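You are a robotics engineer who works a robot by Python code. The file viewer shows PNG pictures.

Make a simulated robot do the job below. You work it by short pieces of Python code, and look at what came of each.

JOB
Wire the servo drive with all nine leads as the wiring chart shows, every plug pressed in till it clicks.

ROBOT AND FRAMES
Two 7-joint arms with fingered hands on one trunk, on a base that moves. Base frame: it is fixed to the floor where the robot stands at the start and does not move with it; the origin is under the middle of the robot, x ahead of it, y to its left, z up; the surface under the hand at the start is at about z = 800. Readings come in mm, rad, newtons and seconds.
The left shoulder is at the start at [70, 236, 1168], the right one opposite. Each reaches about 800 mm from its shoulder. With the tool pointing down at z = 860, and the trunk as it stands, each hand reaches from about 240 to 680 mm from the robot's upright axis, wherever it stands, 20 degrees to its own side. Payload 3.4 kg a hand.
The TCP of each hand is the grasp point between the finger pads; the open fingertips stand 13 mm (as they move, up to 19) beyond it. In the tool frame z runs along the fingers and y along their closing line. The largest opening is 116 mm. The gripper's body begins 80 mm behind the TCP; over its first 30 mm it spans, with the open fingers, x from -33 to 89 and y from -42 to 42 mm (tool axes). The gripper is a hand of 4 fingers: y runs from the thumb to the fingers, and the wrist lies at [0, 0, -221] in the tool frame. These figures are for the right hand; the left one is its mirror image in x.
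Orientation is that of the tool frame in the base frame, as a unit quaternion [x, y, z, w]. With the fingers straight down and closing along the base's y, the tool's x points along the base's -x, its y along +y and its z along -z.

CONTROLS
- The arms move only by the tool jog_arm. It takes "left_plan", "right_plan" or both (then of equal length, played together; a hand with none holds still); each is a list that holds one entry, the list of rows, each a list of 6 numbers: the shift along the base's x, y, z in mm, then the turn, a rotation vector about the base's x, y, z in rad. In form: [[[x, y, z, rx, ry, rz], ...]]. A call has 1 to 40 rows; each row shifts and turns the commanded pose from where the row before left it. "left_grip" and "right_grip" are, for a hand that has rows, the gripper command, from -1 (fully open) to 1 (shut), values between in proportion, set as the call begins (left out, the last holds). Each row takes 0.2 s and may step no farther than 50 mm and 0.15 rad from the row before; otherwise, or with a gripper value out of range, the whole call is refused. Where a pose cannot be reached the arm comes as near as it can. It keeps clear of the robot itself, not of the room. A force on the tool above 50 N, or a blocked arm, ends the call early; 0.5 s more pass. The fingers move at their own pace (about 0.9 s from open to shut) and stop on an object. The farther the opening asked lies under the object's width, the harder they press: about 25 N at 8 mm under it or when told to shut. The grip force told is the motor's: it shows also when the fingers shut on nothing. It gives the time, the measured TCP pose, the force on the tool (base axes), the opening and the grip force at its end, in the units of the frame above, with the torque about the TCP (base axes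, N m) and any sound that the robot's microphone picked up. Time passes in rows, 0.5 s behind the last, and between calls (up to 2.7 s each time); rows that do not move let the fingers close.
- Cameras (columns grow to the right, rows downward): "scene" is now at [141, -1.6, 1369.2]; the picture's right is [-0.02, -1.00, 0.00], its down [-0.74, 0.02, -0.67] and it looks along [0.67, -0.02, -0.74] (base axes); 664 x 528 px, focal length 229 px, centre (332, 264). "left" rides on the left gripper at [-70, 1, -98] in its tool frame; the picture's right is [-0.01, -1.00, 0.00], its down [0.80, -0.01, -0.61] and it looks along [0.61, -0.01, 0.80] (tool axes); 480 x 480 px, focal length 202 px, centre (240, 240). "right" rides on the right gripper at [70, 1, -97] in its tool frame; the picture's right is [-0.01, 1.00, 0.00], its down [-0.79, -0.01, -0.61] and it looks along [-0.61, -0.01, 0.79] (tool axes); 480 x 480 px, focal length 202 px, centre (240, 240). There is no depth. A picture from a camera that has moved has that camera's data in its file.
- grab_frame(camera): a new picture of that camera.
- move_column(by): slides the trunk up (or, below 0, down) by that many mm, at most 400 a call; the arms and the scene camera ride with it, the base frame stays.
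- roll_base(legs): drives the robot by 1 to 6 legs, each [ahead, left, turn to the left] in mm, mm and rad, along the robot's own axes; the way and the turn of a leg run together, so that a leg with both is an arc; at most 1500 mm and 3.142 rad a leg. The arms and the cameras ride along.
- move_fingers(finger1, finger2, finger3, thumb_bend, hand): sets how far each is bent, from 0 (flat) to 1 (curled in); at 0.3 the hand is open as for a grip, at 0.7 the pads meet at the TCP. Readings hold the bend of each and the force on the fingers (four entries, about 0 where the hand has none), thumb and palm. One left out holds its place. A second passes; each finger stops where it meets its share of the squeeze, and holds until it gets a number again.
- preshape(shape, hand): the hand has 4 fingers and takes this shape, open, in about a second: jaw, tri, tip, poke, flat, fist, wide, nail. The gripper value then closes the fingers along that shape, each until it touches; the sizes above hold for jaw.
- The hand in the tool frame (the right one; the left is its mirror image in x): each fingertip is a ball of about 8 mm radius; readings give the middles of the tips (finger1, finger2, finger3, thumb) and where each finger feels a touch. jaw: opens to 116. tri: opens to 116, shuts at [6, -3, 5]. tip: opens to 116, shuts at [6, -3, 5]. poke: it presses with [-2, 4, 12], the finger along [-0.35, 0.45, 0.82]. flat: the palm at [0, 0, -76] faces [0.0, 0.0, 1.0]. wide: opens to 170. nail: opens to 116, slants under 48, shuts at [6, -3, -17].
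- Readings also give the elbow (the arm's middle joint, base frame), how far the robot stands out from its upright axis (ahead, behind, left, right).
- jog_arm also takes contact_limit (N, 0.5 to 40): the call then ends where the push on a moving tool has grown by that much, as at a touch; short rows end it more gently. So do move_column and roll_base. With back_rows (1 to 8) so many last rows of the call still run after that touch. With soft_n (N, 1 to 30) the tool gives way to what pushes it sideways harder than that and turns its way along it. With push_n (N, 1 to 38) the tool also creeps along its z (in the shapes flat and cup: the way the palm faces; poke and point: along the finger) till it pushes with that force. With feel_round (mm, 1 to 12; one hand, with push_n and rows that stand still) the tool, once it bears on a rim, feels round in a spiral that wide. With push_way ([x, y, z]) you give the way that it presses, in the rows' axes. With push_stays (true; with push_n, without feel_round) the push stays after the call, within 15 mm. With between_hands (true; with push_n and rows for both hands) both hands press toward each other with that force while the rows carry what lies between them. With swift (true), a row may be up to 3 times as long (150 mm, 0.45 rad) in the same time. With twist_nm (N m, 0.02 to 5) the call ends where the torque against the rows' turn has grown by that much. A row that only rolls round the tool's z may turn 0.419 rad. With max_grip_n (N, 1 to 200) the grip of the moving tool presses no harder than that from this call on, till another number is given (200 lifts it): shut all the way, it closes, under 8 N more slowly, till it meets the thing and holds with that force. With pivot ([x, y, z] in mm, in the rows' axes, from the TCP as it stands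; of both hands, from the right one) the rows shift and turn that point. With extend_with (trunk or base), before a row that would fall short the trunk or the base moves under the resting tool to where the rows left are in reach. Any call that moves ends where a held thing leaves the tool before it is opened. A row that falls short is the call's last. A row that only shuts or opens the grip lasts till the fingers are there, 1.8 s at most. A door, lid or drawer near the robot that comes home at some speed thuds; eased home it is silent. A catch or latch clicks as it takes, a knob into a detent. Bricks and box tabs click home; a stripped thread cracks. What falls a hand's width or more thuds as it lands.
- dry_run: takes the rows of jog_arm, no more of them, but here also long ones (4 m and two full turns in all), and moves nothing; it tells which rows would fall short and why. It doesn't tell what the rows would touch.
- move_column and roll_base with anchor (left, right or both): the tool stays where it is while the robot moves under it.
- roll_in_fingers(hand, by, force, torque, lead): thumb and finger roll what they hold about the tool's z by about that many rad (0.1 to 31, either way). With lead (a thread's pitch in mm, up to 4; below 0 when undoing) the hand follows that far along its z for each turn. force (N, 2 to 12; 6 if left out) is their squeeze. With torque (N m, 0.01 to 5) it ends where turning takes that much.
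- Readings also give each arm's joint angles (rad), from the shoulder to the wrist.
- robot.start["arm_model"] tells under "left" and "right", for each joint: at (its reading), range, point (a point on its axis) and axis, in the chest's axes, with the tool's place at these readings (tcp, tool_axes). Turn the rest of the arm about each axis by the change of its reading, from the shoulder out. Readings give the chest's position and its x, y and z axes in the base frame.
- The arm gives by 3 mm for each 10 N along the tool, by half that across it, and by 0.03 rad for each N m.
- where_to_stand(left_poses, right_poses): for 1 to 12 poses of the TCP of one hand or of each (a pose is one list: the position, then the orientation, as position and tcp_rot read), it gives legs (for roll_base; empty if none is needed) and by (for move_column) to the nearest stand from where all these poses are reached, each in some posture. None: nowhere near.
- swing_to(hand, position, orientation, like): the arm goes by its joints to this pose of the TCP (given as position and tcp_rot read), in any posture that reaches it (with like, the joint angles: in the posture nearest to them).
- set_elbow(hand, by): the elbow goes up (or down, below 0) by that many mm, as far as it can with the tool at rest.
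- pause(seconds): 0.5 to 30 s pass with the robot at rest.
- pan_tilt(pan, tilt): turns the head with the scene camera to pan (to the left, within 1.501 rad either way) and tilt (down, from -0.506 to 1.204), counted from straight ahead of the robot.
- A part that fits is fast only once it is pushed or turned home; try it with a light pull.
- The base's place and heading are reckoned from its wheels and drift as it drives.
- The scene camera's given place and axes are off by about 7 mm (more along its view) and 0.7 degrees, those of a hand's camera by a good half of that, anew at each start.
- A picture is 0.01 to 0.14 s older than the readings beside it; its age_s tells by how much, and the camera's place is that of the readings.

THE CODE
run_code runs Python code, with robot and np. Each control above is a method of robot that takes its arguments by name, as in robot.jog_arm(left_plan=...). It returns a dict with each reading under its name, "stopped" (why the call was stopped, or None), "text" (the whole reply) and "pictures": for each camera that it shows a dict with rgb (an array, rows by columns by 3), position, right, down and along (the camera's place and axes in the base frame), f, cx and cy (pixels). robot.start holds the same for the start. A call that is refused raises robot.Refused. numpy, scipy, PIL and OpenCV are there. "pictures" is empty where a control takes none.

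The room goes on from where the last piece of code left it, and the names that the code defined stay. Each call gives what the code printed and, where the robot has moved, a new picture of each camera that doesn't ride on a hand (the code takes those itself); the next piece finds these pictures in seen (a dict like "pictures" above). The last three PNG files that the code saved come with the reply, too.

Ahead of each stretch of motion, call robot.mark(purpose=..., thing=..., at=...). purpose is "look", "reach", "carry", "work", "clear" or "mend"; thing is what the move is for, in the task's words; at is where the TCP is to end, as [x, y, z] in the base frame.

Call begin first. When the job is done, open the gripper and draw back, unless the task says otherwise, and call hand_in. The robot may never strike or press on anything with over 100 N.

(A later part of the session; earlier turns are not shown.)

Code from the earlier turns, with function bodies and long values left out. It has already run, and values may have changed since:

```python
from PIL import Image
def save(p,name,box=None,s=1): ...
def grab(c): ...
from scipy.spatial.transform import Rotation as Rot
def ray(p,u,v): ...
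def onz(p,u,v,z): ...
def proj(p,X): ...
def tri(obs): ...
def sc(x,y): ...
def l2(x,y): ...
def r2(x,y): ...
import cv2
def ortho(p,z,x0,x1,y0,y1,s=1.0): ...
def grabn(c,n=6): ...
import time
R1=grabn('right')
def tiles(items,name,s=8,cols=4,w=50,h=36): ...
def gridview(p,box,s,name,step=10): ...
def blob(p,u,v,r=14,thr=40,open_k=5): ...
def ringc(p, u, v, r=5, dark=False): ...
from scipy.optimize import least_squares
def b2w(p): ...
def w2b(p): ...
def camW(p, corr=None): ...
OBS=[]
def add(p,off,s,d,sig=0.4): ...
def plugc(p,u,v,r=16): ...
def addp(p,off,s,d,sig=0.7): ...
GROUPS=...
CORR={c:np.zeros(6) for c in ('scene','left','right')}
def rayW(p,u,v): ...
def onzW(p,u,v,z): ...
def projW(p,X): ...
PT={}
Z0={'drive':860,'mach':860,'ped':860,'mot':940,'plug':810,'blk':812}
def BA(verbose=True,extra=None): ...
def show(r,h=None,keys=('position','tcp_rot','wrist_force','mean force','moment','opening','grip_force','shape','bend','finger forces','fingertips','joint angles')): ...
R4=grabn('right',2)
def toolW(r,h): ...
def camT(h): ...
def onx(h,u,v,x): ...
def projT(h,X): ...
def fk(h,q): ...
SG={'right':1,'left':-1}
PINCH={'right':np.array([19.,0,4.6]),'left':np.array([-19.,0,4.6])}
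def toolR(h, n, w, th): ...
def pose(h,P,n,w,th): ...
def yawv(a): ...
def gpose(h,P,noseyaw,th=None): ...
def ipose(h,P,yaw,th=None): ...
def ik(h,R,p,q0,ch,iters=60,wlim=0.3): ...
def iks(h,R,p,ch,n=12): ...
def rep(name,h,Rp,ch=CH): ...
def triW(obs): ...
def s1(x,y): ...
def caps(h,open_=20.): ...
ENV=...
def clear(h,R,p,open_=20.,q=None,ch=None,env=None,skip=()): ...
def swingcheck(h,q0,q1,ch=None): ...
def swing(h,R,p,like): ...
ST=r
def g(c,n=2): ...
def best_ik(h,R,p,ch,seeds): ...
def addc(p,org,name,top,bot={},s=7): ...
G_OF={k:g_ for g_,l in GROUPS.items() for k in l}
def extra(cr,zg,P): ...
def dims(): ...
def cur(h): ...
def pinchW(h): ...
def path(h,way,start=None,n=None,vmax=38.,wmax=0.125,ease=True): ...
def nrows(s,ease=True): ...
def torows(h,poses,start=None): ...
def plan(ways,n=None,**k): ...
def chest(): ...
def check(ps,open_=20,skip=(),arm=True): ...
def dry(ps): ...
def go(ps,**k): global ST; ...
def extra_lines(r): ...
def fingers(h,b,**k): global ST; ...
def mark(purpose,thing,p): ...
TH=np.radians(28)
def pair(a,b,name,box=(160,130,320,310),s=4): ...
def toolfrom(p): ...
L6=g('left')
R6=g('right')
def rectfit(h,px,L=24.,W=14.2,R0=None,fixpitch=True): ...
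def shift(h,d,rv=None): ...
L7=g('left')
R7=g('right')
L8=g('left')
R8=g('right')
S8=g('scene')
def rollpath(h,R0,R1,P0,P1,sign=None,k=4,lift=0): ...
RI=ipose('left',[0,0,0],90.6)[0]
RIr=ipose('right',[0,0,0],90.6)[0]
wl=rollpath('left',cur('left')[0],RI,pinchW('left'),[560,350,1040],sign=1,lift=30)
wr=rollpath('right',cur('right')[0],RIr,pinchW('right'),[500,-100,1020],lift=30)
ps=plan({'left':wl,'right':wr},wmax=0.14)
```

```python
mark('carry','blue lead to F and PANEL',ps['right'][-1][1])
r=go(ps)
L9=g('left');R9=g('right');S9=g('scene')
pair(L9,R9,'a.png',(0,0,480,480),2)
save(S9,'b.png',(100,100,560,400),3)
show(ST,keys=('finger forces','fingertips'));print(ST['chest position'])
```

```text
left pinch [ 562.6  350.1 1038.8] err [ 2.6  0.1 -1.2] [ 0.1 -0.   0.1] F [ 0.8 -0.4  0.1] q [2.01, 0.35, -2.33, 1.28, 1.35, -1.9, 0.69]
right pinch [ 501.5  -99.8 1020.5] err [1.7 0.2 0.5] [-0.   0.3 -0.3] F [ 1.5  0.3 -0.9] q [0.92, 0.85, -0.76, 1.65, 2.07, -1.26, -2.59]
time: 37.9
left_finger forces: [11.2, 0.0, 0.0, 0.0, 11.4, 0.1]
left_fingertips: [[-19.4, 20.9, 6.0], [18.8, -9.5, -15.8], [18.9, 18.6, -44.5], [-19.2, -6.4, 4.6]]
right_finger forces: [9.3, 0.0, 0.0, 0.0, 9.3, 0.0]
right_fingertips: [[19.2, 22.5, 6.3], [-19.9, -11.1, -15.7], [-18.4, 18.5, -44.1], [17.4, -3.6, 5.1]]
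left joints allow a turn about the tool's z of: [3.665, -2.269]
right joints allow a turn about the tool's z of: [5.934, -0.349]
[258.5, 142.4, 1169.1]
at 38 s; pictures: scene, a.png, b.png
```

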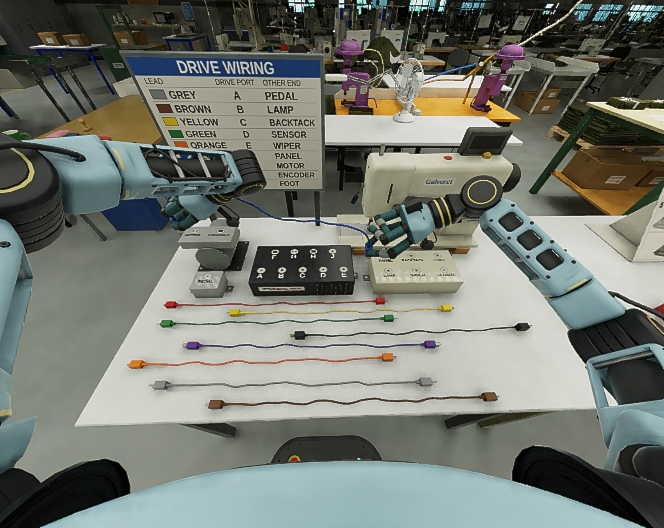

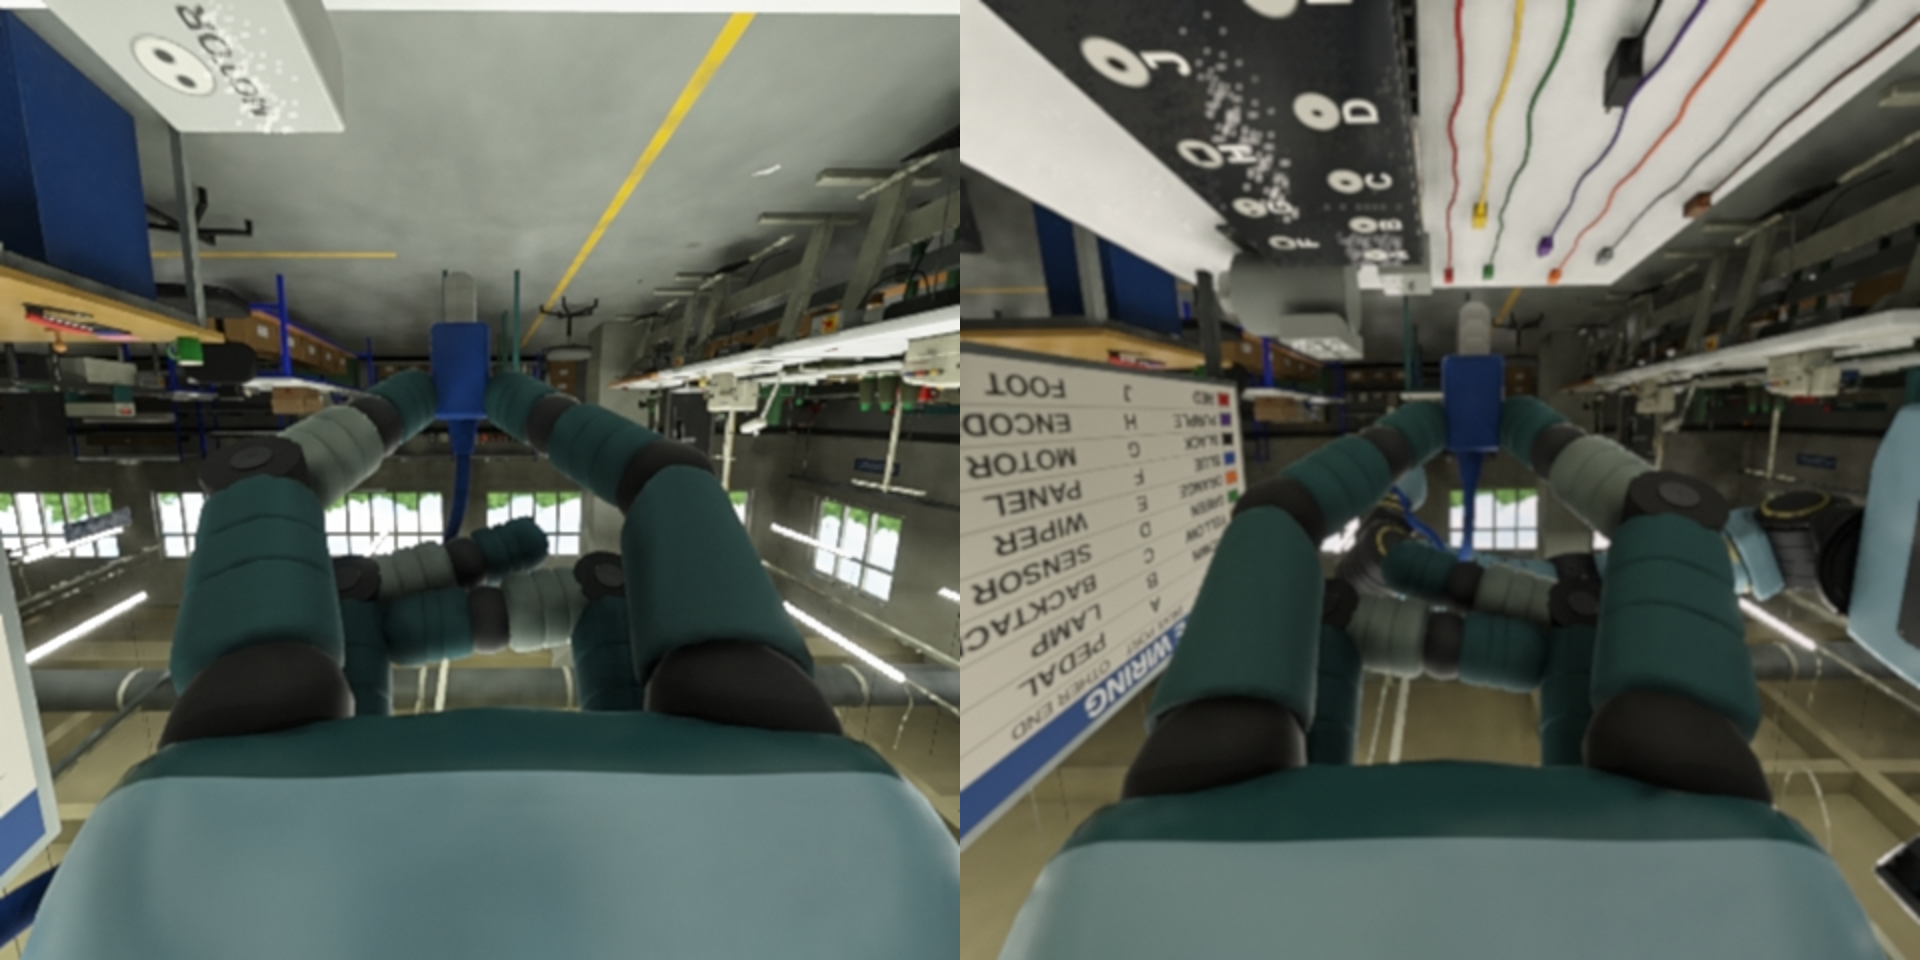

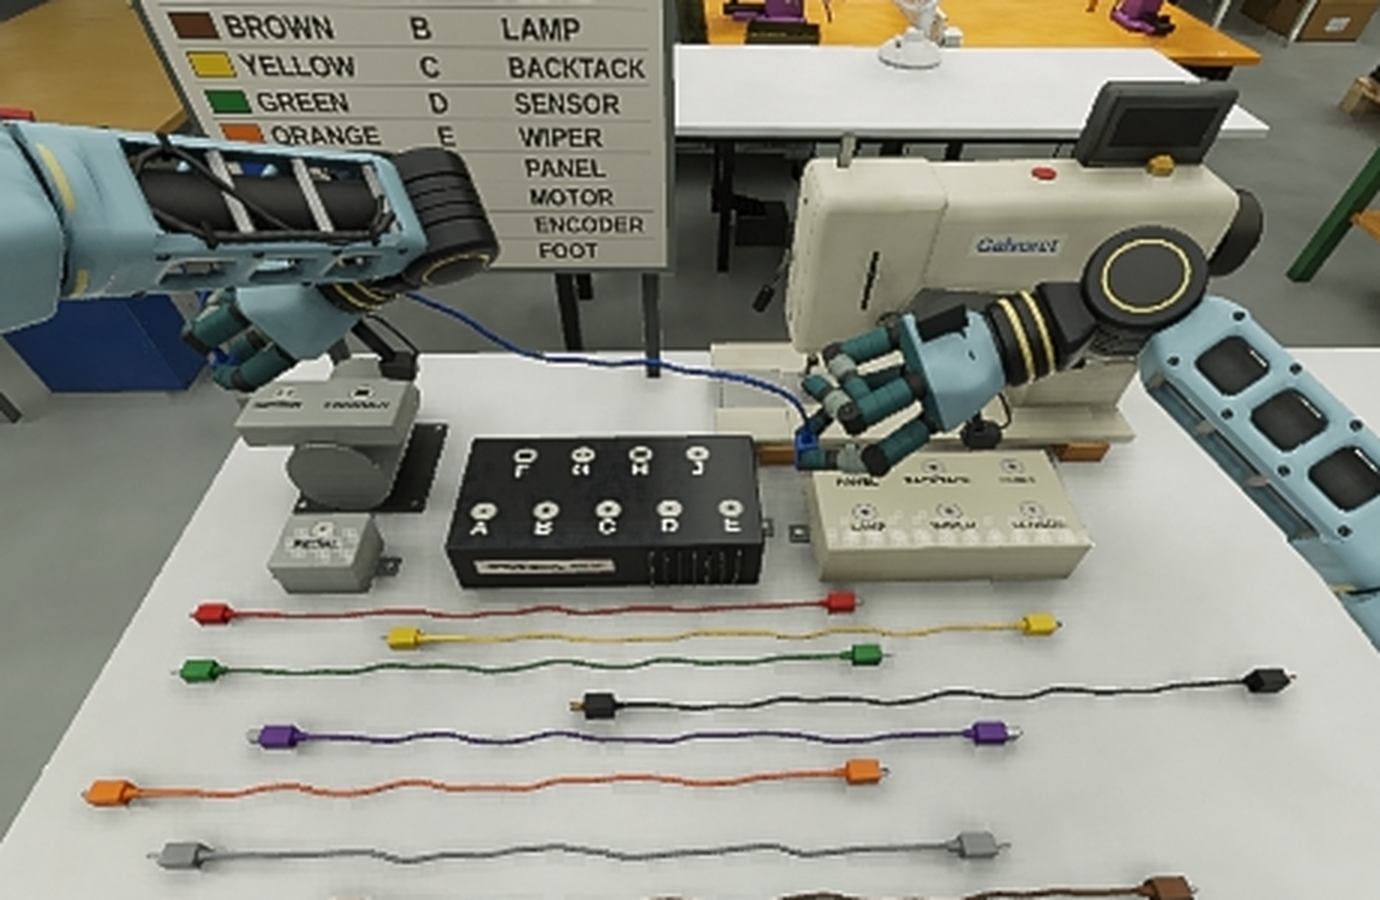

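```python
add(L9,(0,0),2,dict(MOTOR=(174,66)),0.5)
add(R9,(0,0),2,dict(J=(1117-960,63),H=(1200-960,154),D=(1317-960,112),C=(1346-960,181),B=(1364-960,225),F=(1282-960,243)),0.6)
def s9(x,y): return (S9,100+x/3,100+y/3)
print('logo',triW([s9(977,246),sc(795,400)]),'slot bottom',triW([s9(864,308),sc(702,452)]),'slot top',triW([s9(877,252),sc(708,400)]))
mark('carry','blue lead to F and PANEL',pinchW('right')+[130,-100,0])
r=robot.roll_base(legs=[[130,-100,0]]); ST=r
show(r,keys=('position','wrist_force','finger forces')); print(r['robot x, y, heading'],b2w([*r['robot x, y, heading'][:2],0]),chest())
L10=g('left');R10=g('right');S10=g('scene')
pair(L10,R10,'a.png',(0,0,480,480),2)
save(S10,'b.png',(60,130,520,430),3)
```

```text
logo [ 730.1 -287.4 1053.6] slot bottom [ 732.8 -193.4  983.1] slot top [ 726.  -190.9 1048.6]
time: 40.7
left_position: [981.6, 268.8, 1058.9]
left_wrist_force: [0.2, -0.1, -0.9]
left_finger forces: [11.3, 0.1, 0.0, 0.0, 11.4, 0.0]
right_position: [845.2, -163.6, 1040.0]
right_wrist_force: [0.2, 0.8, 0.6]
right_finger forces: [9.3, 0.0, 0.0, 0.0, 9.2, 0.1]
[366.8, 15.4, -0.171] [ 133.  -103.3    0. ] [ 138.2  -98.1 1168.1]
at 41 s; pictures: scene, a.png, b.png
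```

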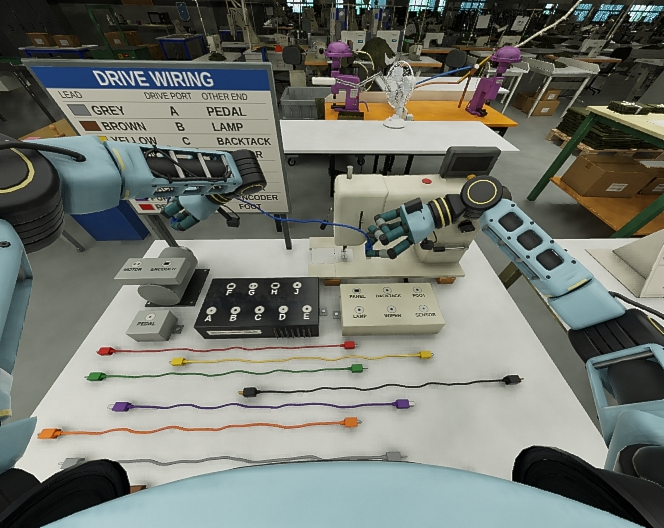

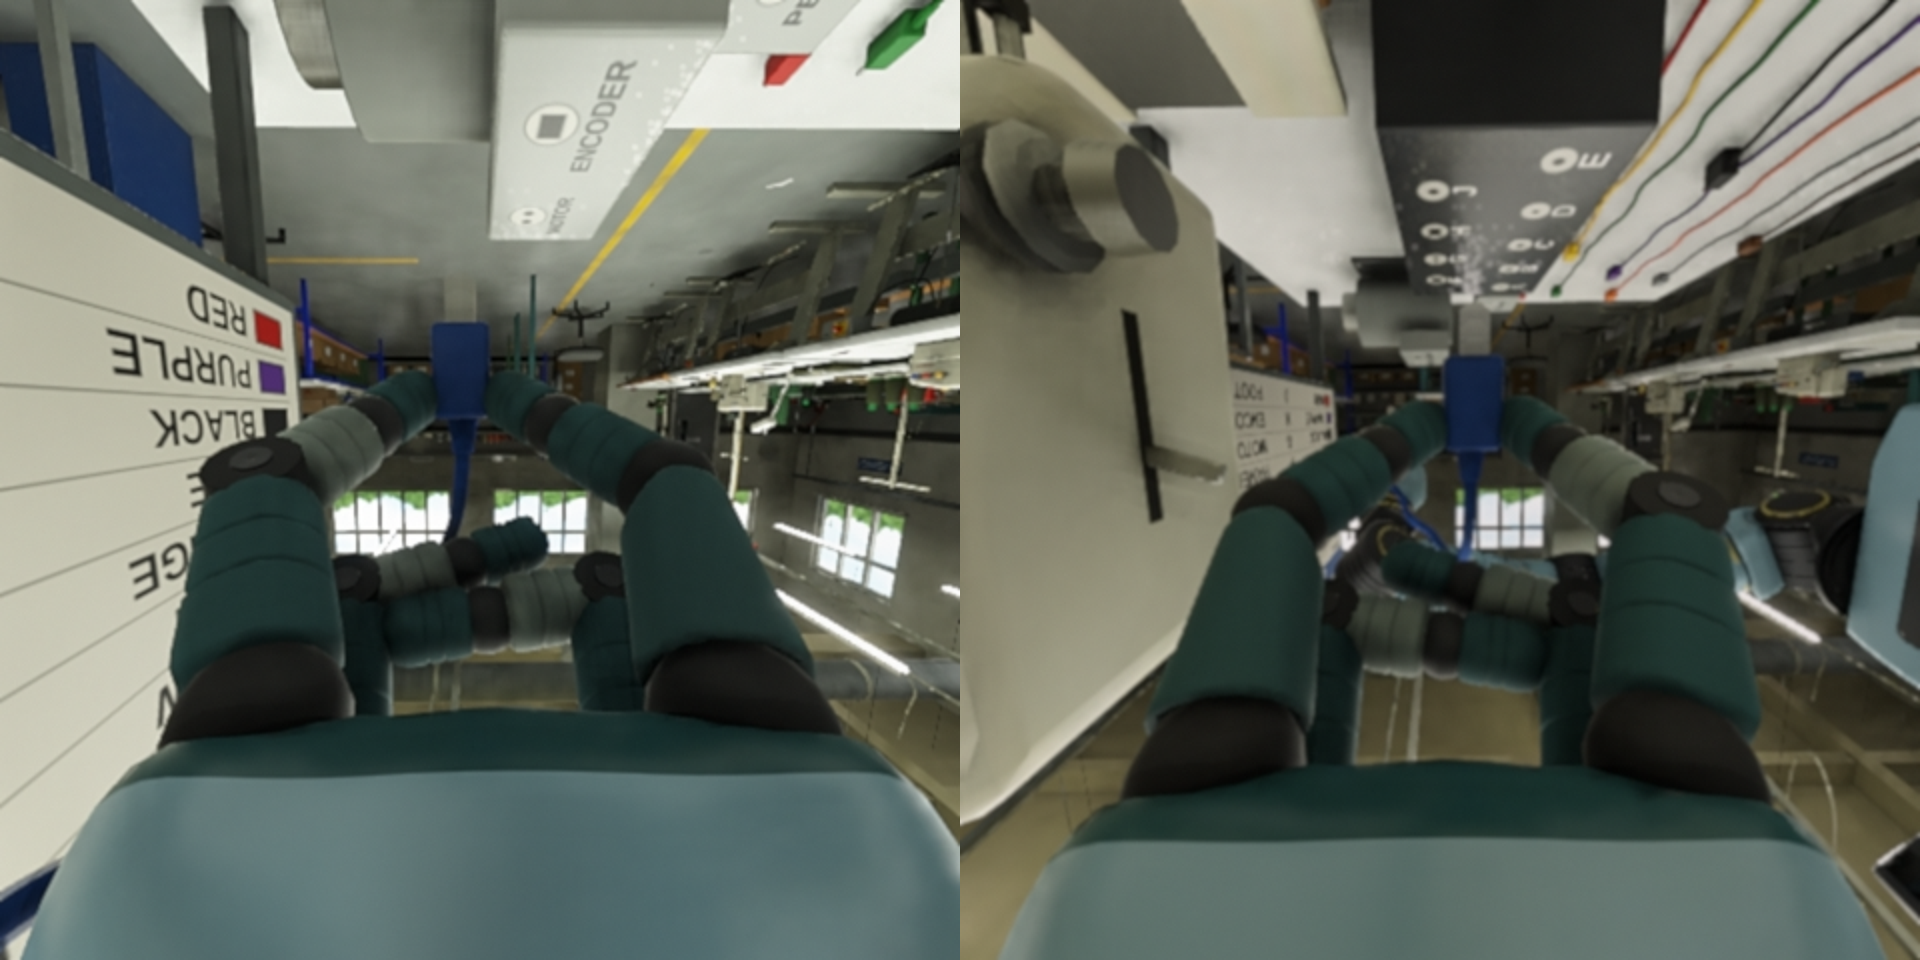

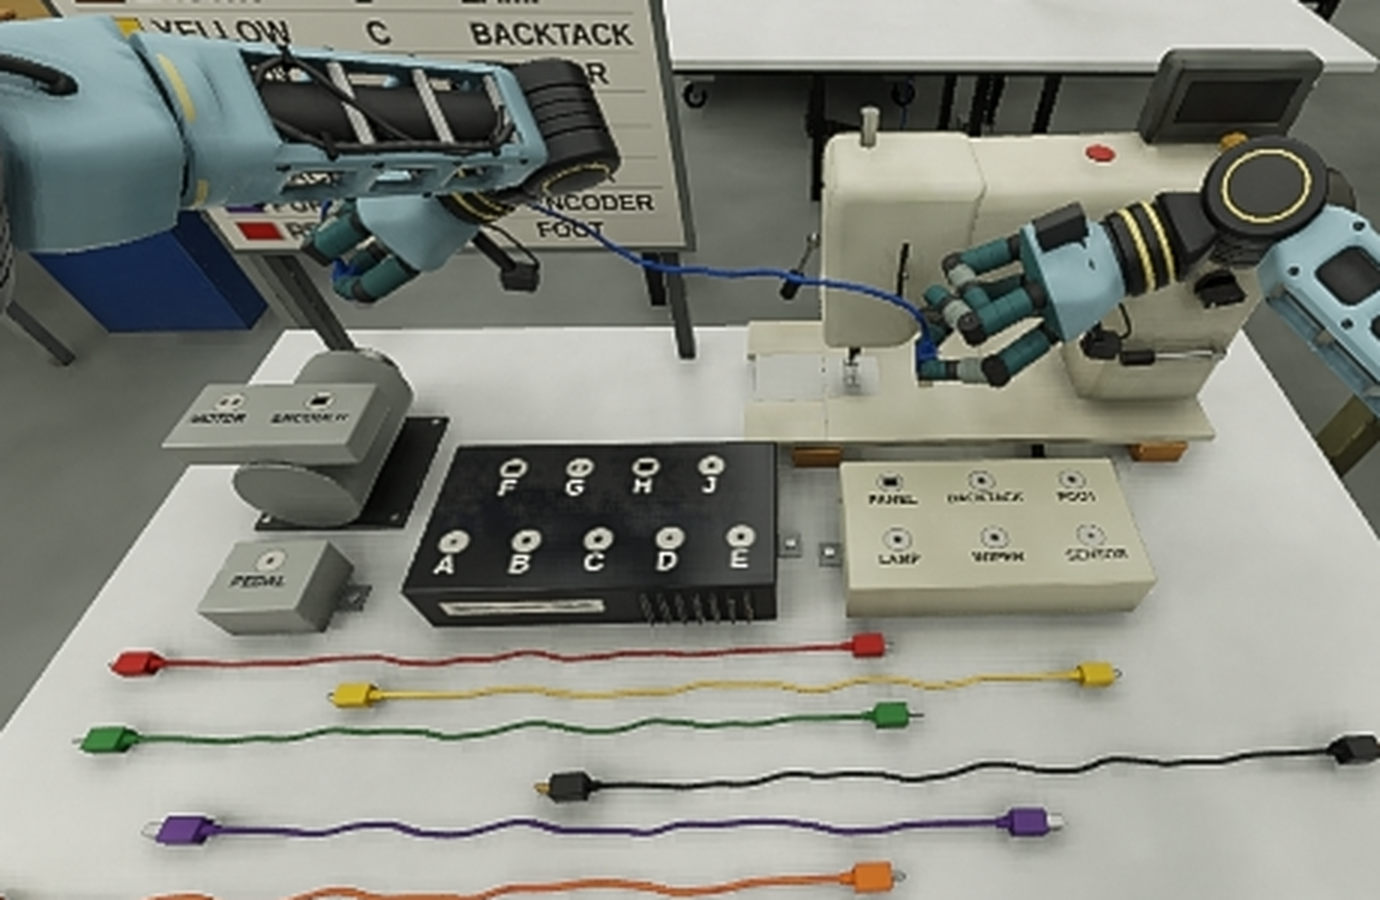

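```python
from scipy.ndimage import map_coordinates
from scipy.optimize import minimize
def patch(p,C,r=20,s=4):
    a=np.arange(-r,r+1e-6,1/s); Y,X=np.meshgrid(-a,-a)
    P=np.stack([C[0]+X,C[1]+Y,np.full_like(X,C[2])],-1)
    uv=projW(p,P).astype(np.float32)
    return cv2.remap(p['rgb'],uv[...,0]-.5,uv[...,1]-.5,cv2.INTER_CUBIC)
def findsock(p,C,search=8,rad=13.):
    s=4;r=int(search+rad+2)
    im=cv2.GaussianBlur(patch(p,C,r,s).astype(np.float32).mean(2),(0,0),1.5)
    c0=r*s; k=int(rad*s); yy,xx=np.mgrid[-k:k+1,-k:k+1]; m=np.hypot(xx,yy)<=k
    best=None
    def cost(i,j):
        a=im[c0+i-k:c0+i+k+1,c0+j-k:c0+j+k+1]; v=a[m]-a[m].mean(); w=a[::-1,::-1][m]-a[m].mean()
        return -(v@w)/(v@v+1e-6+30*len(v))
    g_=np.arange(-search*s,search*s+1,2)
    E=np.array([[cost(i,j) for j in g_] for i in g_]); i,j=np.unravel_index(E.argmin(),E.shape); i,j=g_[i],g_[j]
    i,j=min([(i+a,j+b) for a in (-1,0,1) for b in (-1,0,1)],key=lambda t:cost(*t))
    def sub(a,b,c): return 0.5*(a-c)/(a-2*b+c+1e-12)
    di=sub(cost(i-1,j),cost(i,j),cost(i+1,j)); dj=sub(cost(i,j-1),cost(i,j),cost(i,j+1))
    return np.array([C[0]-(i+di)/s,C[1]-(j+dj)/s,C[2]]),-cost(i,j)
def socks(items,name='a.png',search=7,addobs=True,sig=0.3,minq=0.6):
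    from PIL import ImageDraw
    cols=min(8,len(items)); rows=(len(items)+cols-1)//cols; w=161
    im=Image.new('RGB',(cols*w,rows*w)); d=ImageDraw.Draw(im); out={}
    for n,(p,k) in enumerate(items):
        C,q=findsock(p,PT[k],search); uv=projW(p,C)
        x0,y0=(n%cols)*w,(n//cols)*w
        im.paste(Image.fromarray(patch(p,C)),(x0,y0)); d.ellipse([x0+80-46,y0+80-46,x0+80+46,y0+80+46],outline=(255,0,0)); d.text((x0+2,y0+2),f"{p['cam'][0]} {k} {q:.2f}",fill=(0,255,0))
        print(p['cam'],k,C,'d',(C-PT[k])[:2],'q %.2f'%q); out[(p['cam'],k)]=C
        if addobs and q>minq: OBS.append((p,k,uv[0],uv[1],sig))
    im.save(name); return out
for o in OBS: o[0].setdefault('stand',0 if o[0].get('pre') else 1)
STAND=2
def g(c,n=2):
    p=grabn(c,n);p['cam']=c;p['stand']=STAND;return p
L10=g('left',4);R10=g('right',4);S10=g('scene',4)
ALL=list('ABCDEFGHJ')+['PANEL','BACKTACK','FOOT','LAMP','WIPER','SENSOR','PEDAL','MOTOR','ENCODER']
o=socks([(S10,k) for k in ALL]+[(L10,'ENCODER'),(L10,'MOTOR'),(R10,'J'),(R10,'E'),(R10,'D'),(R10,'H')],search=9,addobs=False)
```

```text
scene A [562.6 188.9 868.5] d [ 2.3 -0.1] q 0.92
scene B [562.7 128.5 868.7] d [ 1.9 -0.4] q 0.92
scene C [563.3  68.4 868.6] d [ 2.1 -0.4] q 0.92
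scene D [563.7   8.2 868.5] d [ 2.4 -0.4] q 0.93
scene E [564.1 -52.  868.6] d [ 2.5 -0.1] q 0.92
scene F [638.  159.2 868.6] d [ 3.3 -0. ] q 0.88
scene G [638.3  99.  868.6] d [3.  0.4] q 0.95
scene H [638.6  38.7 868.5] d [ 2.7 -0.1] q 0.93
scene J [639.2 -21.5 868.5] d [3.  0.3] q 0.88
scene PANEL [ 625.4 -187.   858.3] d [2.9 0.2] q 0.92
scene BACKTACK [ 625.7 -272.3  858.2] d [ 2.9 -0.2] q 0.77
scene FOOT [ 626.1 -357.7  858.2] d [1.8 0.7] q 0.88
scene LAMP [ 564.9 -187.5  858.2] d [ 2.1 -0.2] q 0.89
scene WIPER [ 565.8 -272.8  858.2] d [ 2.5 -0.5] q 0.85
scene SENSOR [ 566.4 -358.1  858.2] d [ 3.4 -0.4] q 0.70
scene PEDAL [559.6 351.2 846.7] d [2.9 1.8] q 0.88
scene MOTOR [674.5 399.3 922.4] d [-2.5  2.2] q 0.80
scene ENCODER [675.2 321.9 922.4] d [0.  1.7] q 0.92
left ENCODER [666.4 329.7 922.4] d [-8.7  9.5] q 0.93
left MOTOR [666.8 401.2 922.4] d [-10.2   4. ] q 0.06
right J [636.7 -16.5 868.5] d [0.6 5.4] q 0.87
right E [561.2 -47.4 868.6] d [-0.4  4.5] q 0.88
right D [560.8  13.3 868.5] d [-0.5  4.7] q 0.89
right H [636.4  44.4 868.5] d [0.5 5.6] q 0.73
at 45 s; pictures: a.png
```

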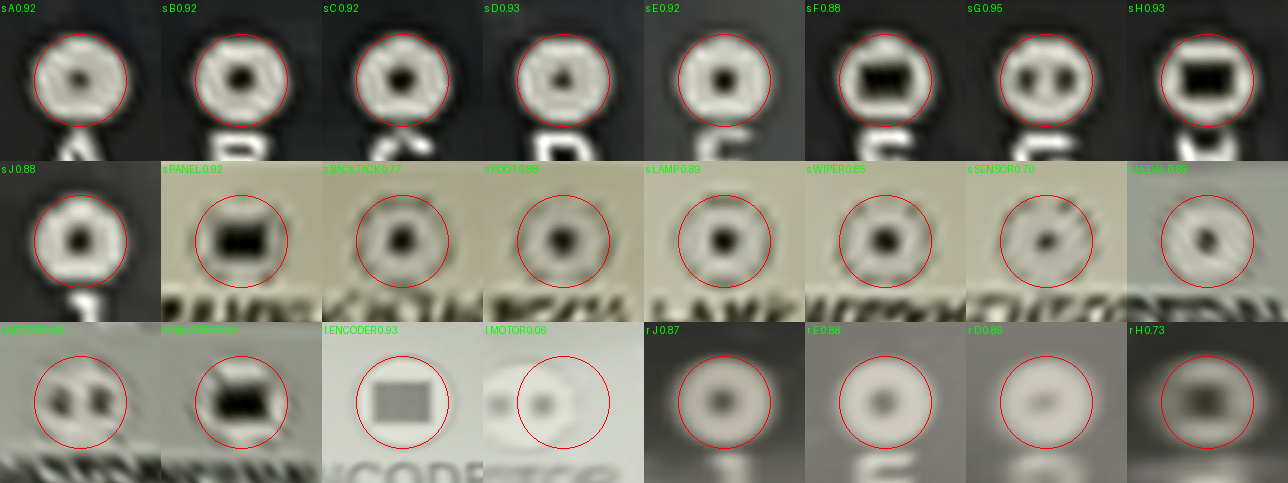

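```python
for (c,k),C in o.items():
    if (c,k)==('left','MOTOR'): continue
    p={'scene':S10,'left':L10,'right':R10}[c]; uv=projW(p,C); OBS.append((p,k,uv[0],uv[1],0.25 if c=='scene' else 0.4))
add(L10,(0,0),2,dict(MOTOR=(527,216.5)),0.5)
addp(S10,(60,130),3,dict(redL=(135,663),redR=(868,645),yellowL=(352,695),yellowR=(1097,674),greenL=(106,740),greenR=(891,715),blackL=(570,786),blackR=(1358,748),purpleL=(184,829),purpleR=(1028,822),orangeR=(873,876)))
from scipy.sparse import lil_matrix
SOFF={}
def BA(verbose=True,extra=extra,pn=(.6,.0018)):
    names=sorted({o[1] for o in OBS}); gs=list(GROUPS); cams=['scene','left','right']
    pics=[]
    for o in OBS:
        if not any(o[0] is q for q in pics): pics.append(o[0])
    stands=sorted({p['stand'] for p in pics}-{STAND})
    base=[camW(p) for p in pics]
    idx={id(p):i for i,p in enumerate(pics)}
    pi=np.array([idx[id(o[0])] for o in OBS]); ki=np.array([names.index(o[1]) for o in OBS])
    uv=np.array([[o[2],o[3]] for o in OBS]); sg=np.array([o[4] for o in OBS])
    gi=np.array([(names.index(k),gs.index(G_OF[k])) for k in names if k in G_OF])
    n=len(names); npic=len(pics); ns=len(stands)
    x0=np.concatenate([np.concatenate([CORR[c] for c in cams]),np.zeros(3*ns),[Z0[g_] for g_ in gs],np.zeros(6*npic),np.array([PT[k] for k in names]).ravel()])
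    oz=18+3*ns; o1=oz+len(gs); o2=o1+6*npic
    R0=np.array([b[0] for b in base]);t0=np.array([b[1] for b in base]); ci=np.array([cams.index(p['cam']) for p in pics])
    si=np.array([stands.index(p['stand']) if p['stand'] in stands else ns for p in pics])
    ff=np.array([p['f'] for p in pics])[pi,None]; cc=np.array([[p['cx'],p['cy']] for p in pics])[pi]
    def f(x,full=False):
        cr=x[:18].reshape(3,6); b=np.vstack([x[18:oz].reshape(-1,3),np.zeros(3)]); zg=x[oz:o1]; pe=x[o1:o2].reshape(-1,6); P=x[o2:].reshape(n,3)
        c=cr[ci]+pe
        t=t0+np.einsum('nij,nj->ni',R0,c[:,:3]); R=R0@Rot.from_rotvec(c[:,3:]).as_matrix()
        bb=b[si]; Rb=Rot.from_rotvec(np.outer(bb[:,2],[0,0,1])).as_matrix()
        t=np.einsum('nij,nj->ni',Rb,t)+np.c_[bb[:,:2],np.zeros(npic)]; R=Rb@R
        Y=np.einsum('ni,nij->nj',P[ki]-t[pi],R[pi])
        res=cc+ff*Y[:,:2]/Y[:,2:]-uv
        if full: return res
        pr=np.concatenate([cr[0]/[5,5,12,.01,.01,.01],cr[1]/[3,3,4,.006,.006,.006],cr[2]/[3,3,4,.006,.006,.006],(b[:-1]/[8,8,.02]).ravel(),(pe/np.repeat(pn,3)).ravel(),(P[gi[:,0],2]-zg[gi[:,1]])/0.3])
        out=[(res/sg[:,None]).ravel(),pr]
        if extra: out.append(extra(cr,zg,dict(zip(names,P))))
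        return np.concatenate(out)
    s=least_squares(f,x0,loss='soft_l1',f_scale=2,x_scale='jac',max_nfev=15)
    x=s.x
    for i,c in enumerate(cams): CORR[c]=x[6*i:6*i+6]
    for i,g_ in enumerate(gs): Z0[g_]=x[oz+i]
    for i,k in enumerate(names): PT[k]=x[o2+3*i:o2+3*i+3]
    res=f(x,True)
    if verbose:
        for i,c in enumerate(cams): print(c,CORR[c][:3],np.degrees(CORR[c][3:]).round(2).tolist())
        print('stands',[(st,x[18+3*i:20+3*i].round(1).tolist(),round(np.degrees(x[20+3*i]),2)) for i,st in enumerate(stands)],'z',{g_:round(float(Z0[g_]),1) for g_ in gs})
        print('rms %.2f'%np.sqrt((res**2).mean()),'worst',[(OBS[i][1],OBS[i][0]['cam'],res[i].round(1).tolist()) for i in np.argsort(-np.hypot(*res.T))[:5]])
    return res
t=time.time();res=BA();print(time.time()-t)
for k in ALL: print(k,PT[k])
o,d=rayW(R10,(1148-960)/2,100)
print('knob',triW([sc(722,470),(R1,204,334),(R4,196,356),(R10,94,100)]))
```

```text
scene [ -0.9   1.3 -21.9] [-0.57, 0.73, -0.54]
left [-1.7  0.8 -0.5] [0.11, -0.31, 0.47]
right [-0.9 -5.6 -2.8] [0.19, 0.08, 0.11]
stands [(0, [3.6, 3.1], np.float64(0.29)), (1, [1.1, 0.2], np.float64(0.07))] z {'drive': 869.3, 'mach': 859.0, 'ped': 848.3, 'mot': 929.0, 'plug': 807.4, 'blk': 810.1, 'blade': 809.6}
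rms 0.24 worst [('yellowR', 'right', [1.8, -0.1]), ('pFR', 'scene', [-0.3, -1.2]), ('greyR', 'right', [-0.7, 1.0]), ('dFL', 'scene', [-0.6, 0.7]), ('sFL', 'right', [0.7, 0.6])]
4.111974477767944
A [560.9 189.9 869.3]
B [561.4 129.8 869.4]
C [561.8  69.6 869.2]
D [562.1   9.5 869.2]
E [562.5 -50.9 869.3]
F [636.6 160.3 869.2]
G [636.7 100.  869.3]
H [637.2  39.9 869.3]
J [637.2 -20.3 869.3]
PANEL [ 623.9 -186.   859. ]
BACKTACK [ 624.3 -271.   859. ]
FOOT [ 624.8 -356.5  859. ]
LAMP [ 563.8 -186.3  859. ]
WIPER [ 564.5 -271.4  859. ]
SENSOR [ 564.8 -356.7  859. ]
PEDAL [556.9 350.6 848.5]
MOTOR [668.2 394.1 929. ]
ENCODER [668.2 317.7 929.1]
knob [ 698.9 -221.1  975. ]
at 45 s; pictures: none, as the robot has not moved
```

```python
from PIL import ImageDraw
THH={'left':TH,'right':TH}
def basis(h):
    s=SG[h]; th=THH[h]
    return np.stack([[s*np.cos(th),0,np.sin(th)],[0,s*1.,0],[s*np.sin(th),0,-np.cos(th)]],1)  # n, picture right, w (tool axes)
def plugpts(h,x,C):
    Rr=Rot.from_rotvec([0,0,x[3]]).as_matrix()@Rot.from_rotvec([0,x[4],0]).as_matrix()
    return (np.asarray(C,float)@Rr.T+x[:3])@basis(h).T+PINCH[h]
def fitplug(p,x0,L=24.,W=14.,rng_=(5,9),free=(0,1,2,3),yawr=6):
    h=p['cam']; im=cv2.GaussianBlur(p['rgb'].astype(np.float32),(0,0),0.7); im=np.sqrt(im)*16
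    a=np.linspace(-L/2+2,L/2-2,14); b=np.linspace(-W/2+1.8,W/2-1.8,9); b2=np.array([-5.3,-4.8,-4.3,4.3,4.8,5.3])
    E=np.array([[t,-W/2,0] for t in a]+[[t,W/2,0] for t in a]+[[L/2,t,0] for t in b]+[[-L/2,t,0] for t in b2])
    N=np.array([[0,-1,0]]*14+[[0,1,0]]*14+[[1,0,0]]*9+[[-1,0,0]]*6,float)
    wt=np.array([1.]*28+[1.5]*9+[2]*6)
    def samp(uv): return cv2.remap(im,(uv[None,:,0]-.5).astype(np.float32),(uv[None,:,1]-.5).astype(np.float32),cv2.INTER_LINEAR)[0]
    def sc_(x,d=0.55):
        i=samp(projT(h,plugpts(h,x,E-d*N))); o=samp(projT(h,plugpts(h,x,E+d*N)))
        return -(np.sqrt(np.linalg.norm(i-o,axis=1)+4)*wt).sum()
    x=np.array(x0,float); best=(0,x)
    for ds in np.arange(-rng_[0],rng_[0]+.1,.7):
        for dl in np.arange(-rng_[1],rng_[1]+.1,.7):
            for dy in np.radians(np.arange(-yawr,yawr+1,3)):
                y=x+[ds,dl,0,dy,0]; c=sc_(y,0.8)
                if c<best[0]: best=(c,y)
    x=best[1].copy(); free=list(free); sca=np.array([1,1,2,.03,.08])[free]
    def F(z):
        y=x.copy(); y[free]+=z*sca; return sc_(y)
    r_=minimize(F,np.zeros(len(free)),method='Nelder-Mead',options=dict(initial_simplex=np.vstack([np.zeros(len(free)),np.eye(len(free))*.6]),xatol=.01,fatol=.002))
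    x[free]+=r_.x*sca
    return x
def overlay(items,name='a.png',box=(190,120,290,260),s=6):
    w=s*(box[2]-box[0]); im=Image.new('RGB',(w*len(items),s*(box[3]-box[1])))
    for i,(p,x,H) in enumerate(items):
        t=Image.fromarray(p['rgb']).crop(box).resize((w,im.height),Image.BICUBIC); d=ImageDraw.Draw(t); h=p['cam']
        f=lambda C:[tuple(v) for v in (projT(h,plugpts(h,x,C))-box[:2])*s]
        d.line(f([[12,-7,0],[12,7,0],[-12,7,0],[-12,-7,0],[12,-7,0]]),fill=(255,0,255))
        d.line(f([[12,0,-H/2],[24,0,-H/2]]),fill=(255,0,0))
        im.paste(t,(i*w,0))
    im.save(name)
def px(x): return '[s %.1f lat %.1f top %.1f yaw %.1f pitch %.1f]'%(x[0],x[1],x[2],np.degrees(x[3]),np.degrees(x[4]))
for p in (L6,L7,L8,L10,R6,R7,R8,R10):
    x=fitplug(p,[6.5,0,9.5,0,0],rng_=(2,10)); x2=fitplug(p,x,rng_=(0,0),free=(0,1,2,3,4),yawr=0); print(p['cam'],px(x),px(x2))
XL=fitplug(L10,[6.5,0,9.5,0,0],rng_=(2,10));XR=fitplug(R10,[6.5,0,9.5,0,0],rng_=(2,10))
overlay([(L10,XL,20),(R10,XR,20)])
```

```text
left [s 6.2 lat 0.1 top 10.4 yaw 0.3 pitch 0.0] [s 6.4 lat 0.1 top 13.1 yaw -0.1 pitch 12.4]
left [s 6.4 lat -6.3 top 9.9 yaw -4.5 pitch 0.0] [s 6.4 lat -6.3 top 9.9 yaw -4.5 pitch 0.0]
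left [s 6.9 lat -7.3 top 7.9 yaw -3.2 pitch 0.0] [s 6.9 lat -7.3 top 8.1 yaw -3.3 pitch 1.3]
left [s 5.2 lat -7.1 top 14.7 yaw -0.7 pitch 0.0] [s 5.2 lat -7.2 top 14.1 yaw -0.7 pitch -4.2]
right [s 6.4 lat -1.6 top 9.7 yaw -1.4 pitch 0.0] [s 6.4 lat -1.6 top 9.7 yaw -1.4 pitch 0.0]
right [s 6.3 lat 8.3 top 9.4 yaw 1.4 pitch 0.0] [s 6.3 lat 8.3 top 9.4 yaw 1.4 pitch 0.0]
right [s 6.4 lat 8.4 top 8.7 yaw 1.0 pitch 0.0] [s 6.4 lat 8.4 top 8.7 yaw 1.0 pitch 0.0]
right [s 5.9 lat 8.2 top 11.5 yaw 2.3 pitch 0.0] [s 5.9 lat 8.2 top 11.5 yaw 2.3 pitch 0.0]
at 45 s; pictures: a.png
```

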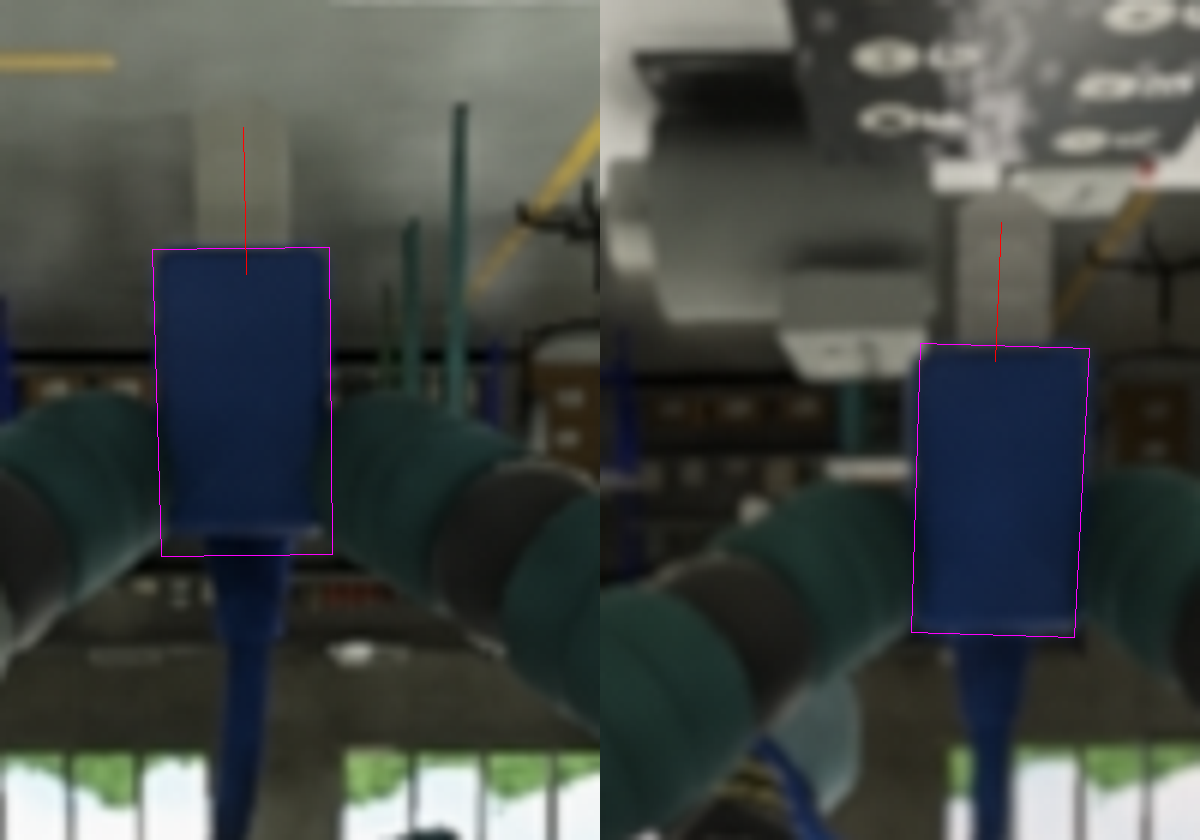

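```python
INH={'left':np.array([6.6,-7.1,10.,np.radians(-1),np.radians(1.5)]),'right':np.array([6.4,8.3,9.5,np.radians(1.6),0])}
HH={'left':20.,'right':20.}
def plugframe(h):
    x=INH[h];H=HH[h]
    o,a,b=plugpts(h,x,[[12,0,-H/2],[13,0,-H/2],[12,0,-H/2+1]])
    n=a-o;w=b-o
    return np.stack([n,np.cross(w,n),w],1),o
def target(h,C,dz,yaw):
    """tool pose with the plug's face dz above point C, hand pointing along yaw"""
    n=np.array([0,0,-1.]);w=-yawv(yaw); Rw=np.stack([n,np.cross(w,n),w],1)
    Rp,o=plugframe(h); R=Rw@Rp.T
    return R,np.array(C,float)+[0,0,dz]-R@o
ENV['head']=([728,-560,880],[850,-120,1110]);ENV['knob']=([697,-240,955],[730,-200,995]);ENV['lever']=([700,-197,1020],[730,-185,1045])
ENV['motbox']=([615,277,895],[690,426,929])
TY=90.35
tl=target('left',PT['F'],34,TY);tr=target('right',PT['PANEL'],34,TY)
ps=plan({'left':[shift('left',[-15,-55,-50]),tl],'right':[shift('right',[-18,8,-50]),tr]},vmax=22)
check(ps);dry(ps);
```

```text
left 10 rows; clearance (39.2, 'drive', 'cam', 9) margin 0.09 err 0.0 [1.83, 0.19, -2.34, 1.43, 1.5, -1.87, 1.08]
right 10 rows; clearance (17.9, 'knob', 'fing', 7) margin 0.25 err 0.0 [0.55, 0.62, -0.51, 1.58, 1.77, -1.31, -2.76]
every row is in reach
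left fingertips at the last pose, as now bent (base frame): [[923.0, 186.0, 920.0], [893.0, 191.0, 964.0], [918.0, 162.0, 978.0], [896.0, 189.0, 921.0]]
right fingertips at the last pose, as now bent (base frame): [[823.0, -150.0, 909.0], [854.0, -157.0, 954.0], [820.0, -176.0, 967.0], [849.0, -154.0, 912.0]]
at 48 s; pictures: scene
```

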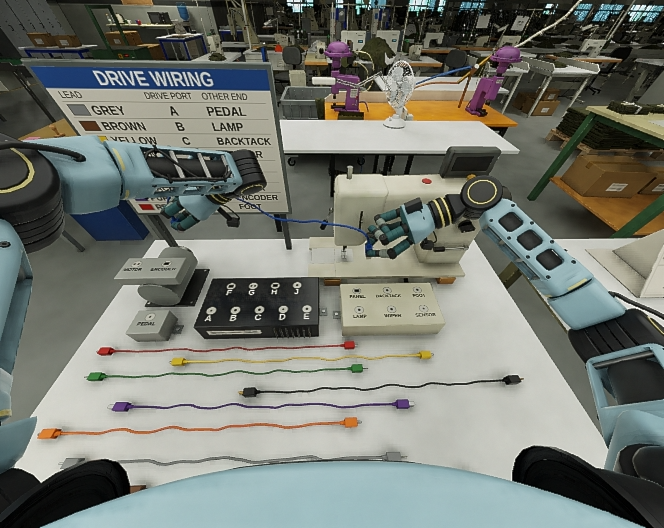

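```python
mark('carry','blue lead to F and PANEL',tr[1])
r=go(ps)
L11=g('left',3);R11=g('right',3);S11=g('scene')
def bright(p,gam=0.6):
    q=dict(p); q['rgb']=(255*(p['rgb']/255.)**gam).astype(np.uint8); return q
pair(bright(L11),bright(R11),'a.png',(170,40,310,250),5)
save(S11,'b.png',(100,150,520,380),3.3)
show(ST,keys=('finger forces','fingertips'));print(ST['chest position'])
o=socks([(L11,'F'),(R11,'PANEL')],'c.png',addobs=False)
```

```text
left pinch [630.5 159.7 920.9] err [ 0.9 -0.8 -0.8] [-0.1 -0.1 -0. ] F [ 0.8 -0.1  0. ] q [1.79, 0.24, -2.26, 1.44, 1.43, -1.93, 1.08]
right pinch [ 633.3 -187.5  910.6] err [ 1.3 -1.1 -1.1] [0.2 0.2 0.2] F [0.4 0.6 0.4] q [0.73, 0.8, -0.82, 1.58, 2.01, -1.13, -2.83]
time: 50.4
left_finger forces: [11.3, 0.0, 0.0, 0.1, 11.3, 0.0]
left_fingertips: [[-19.4, 20.9, 6.0], [18.8, -9.5, -15.8], [18.9, 18.6, -44.5], [-19.2, -6.4, 4.6]]
right_finger forces: [9.2, 0.1, 0.1, 0.0, 9.3, 0.0]
right_fingertips: [[19.2, 22.5, 6.3], [-19.9, -11.1, -15.7], [-18.4, 18.5, -44.1], [17.4, -3.6, 5.1]]
left joints allow a turn about the tool's z of: [4.014, -1.92]
right joints allow a turn about the tool's z of: [6.283, -0.175]
[372.9, 18.1, 1167.3]
left F [637.2 158.5 869.2] d [ 0.6 -1.8] q 0.83
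right PANEL [ 625.7 -184.4  859. ] d [1.8 1.6] q 0.54
at 51 s; pictures: scene, a.png, b.png, c.png
```

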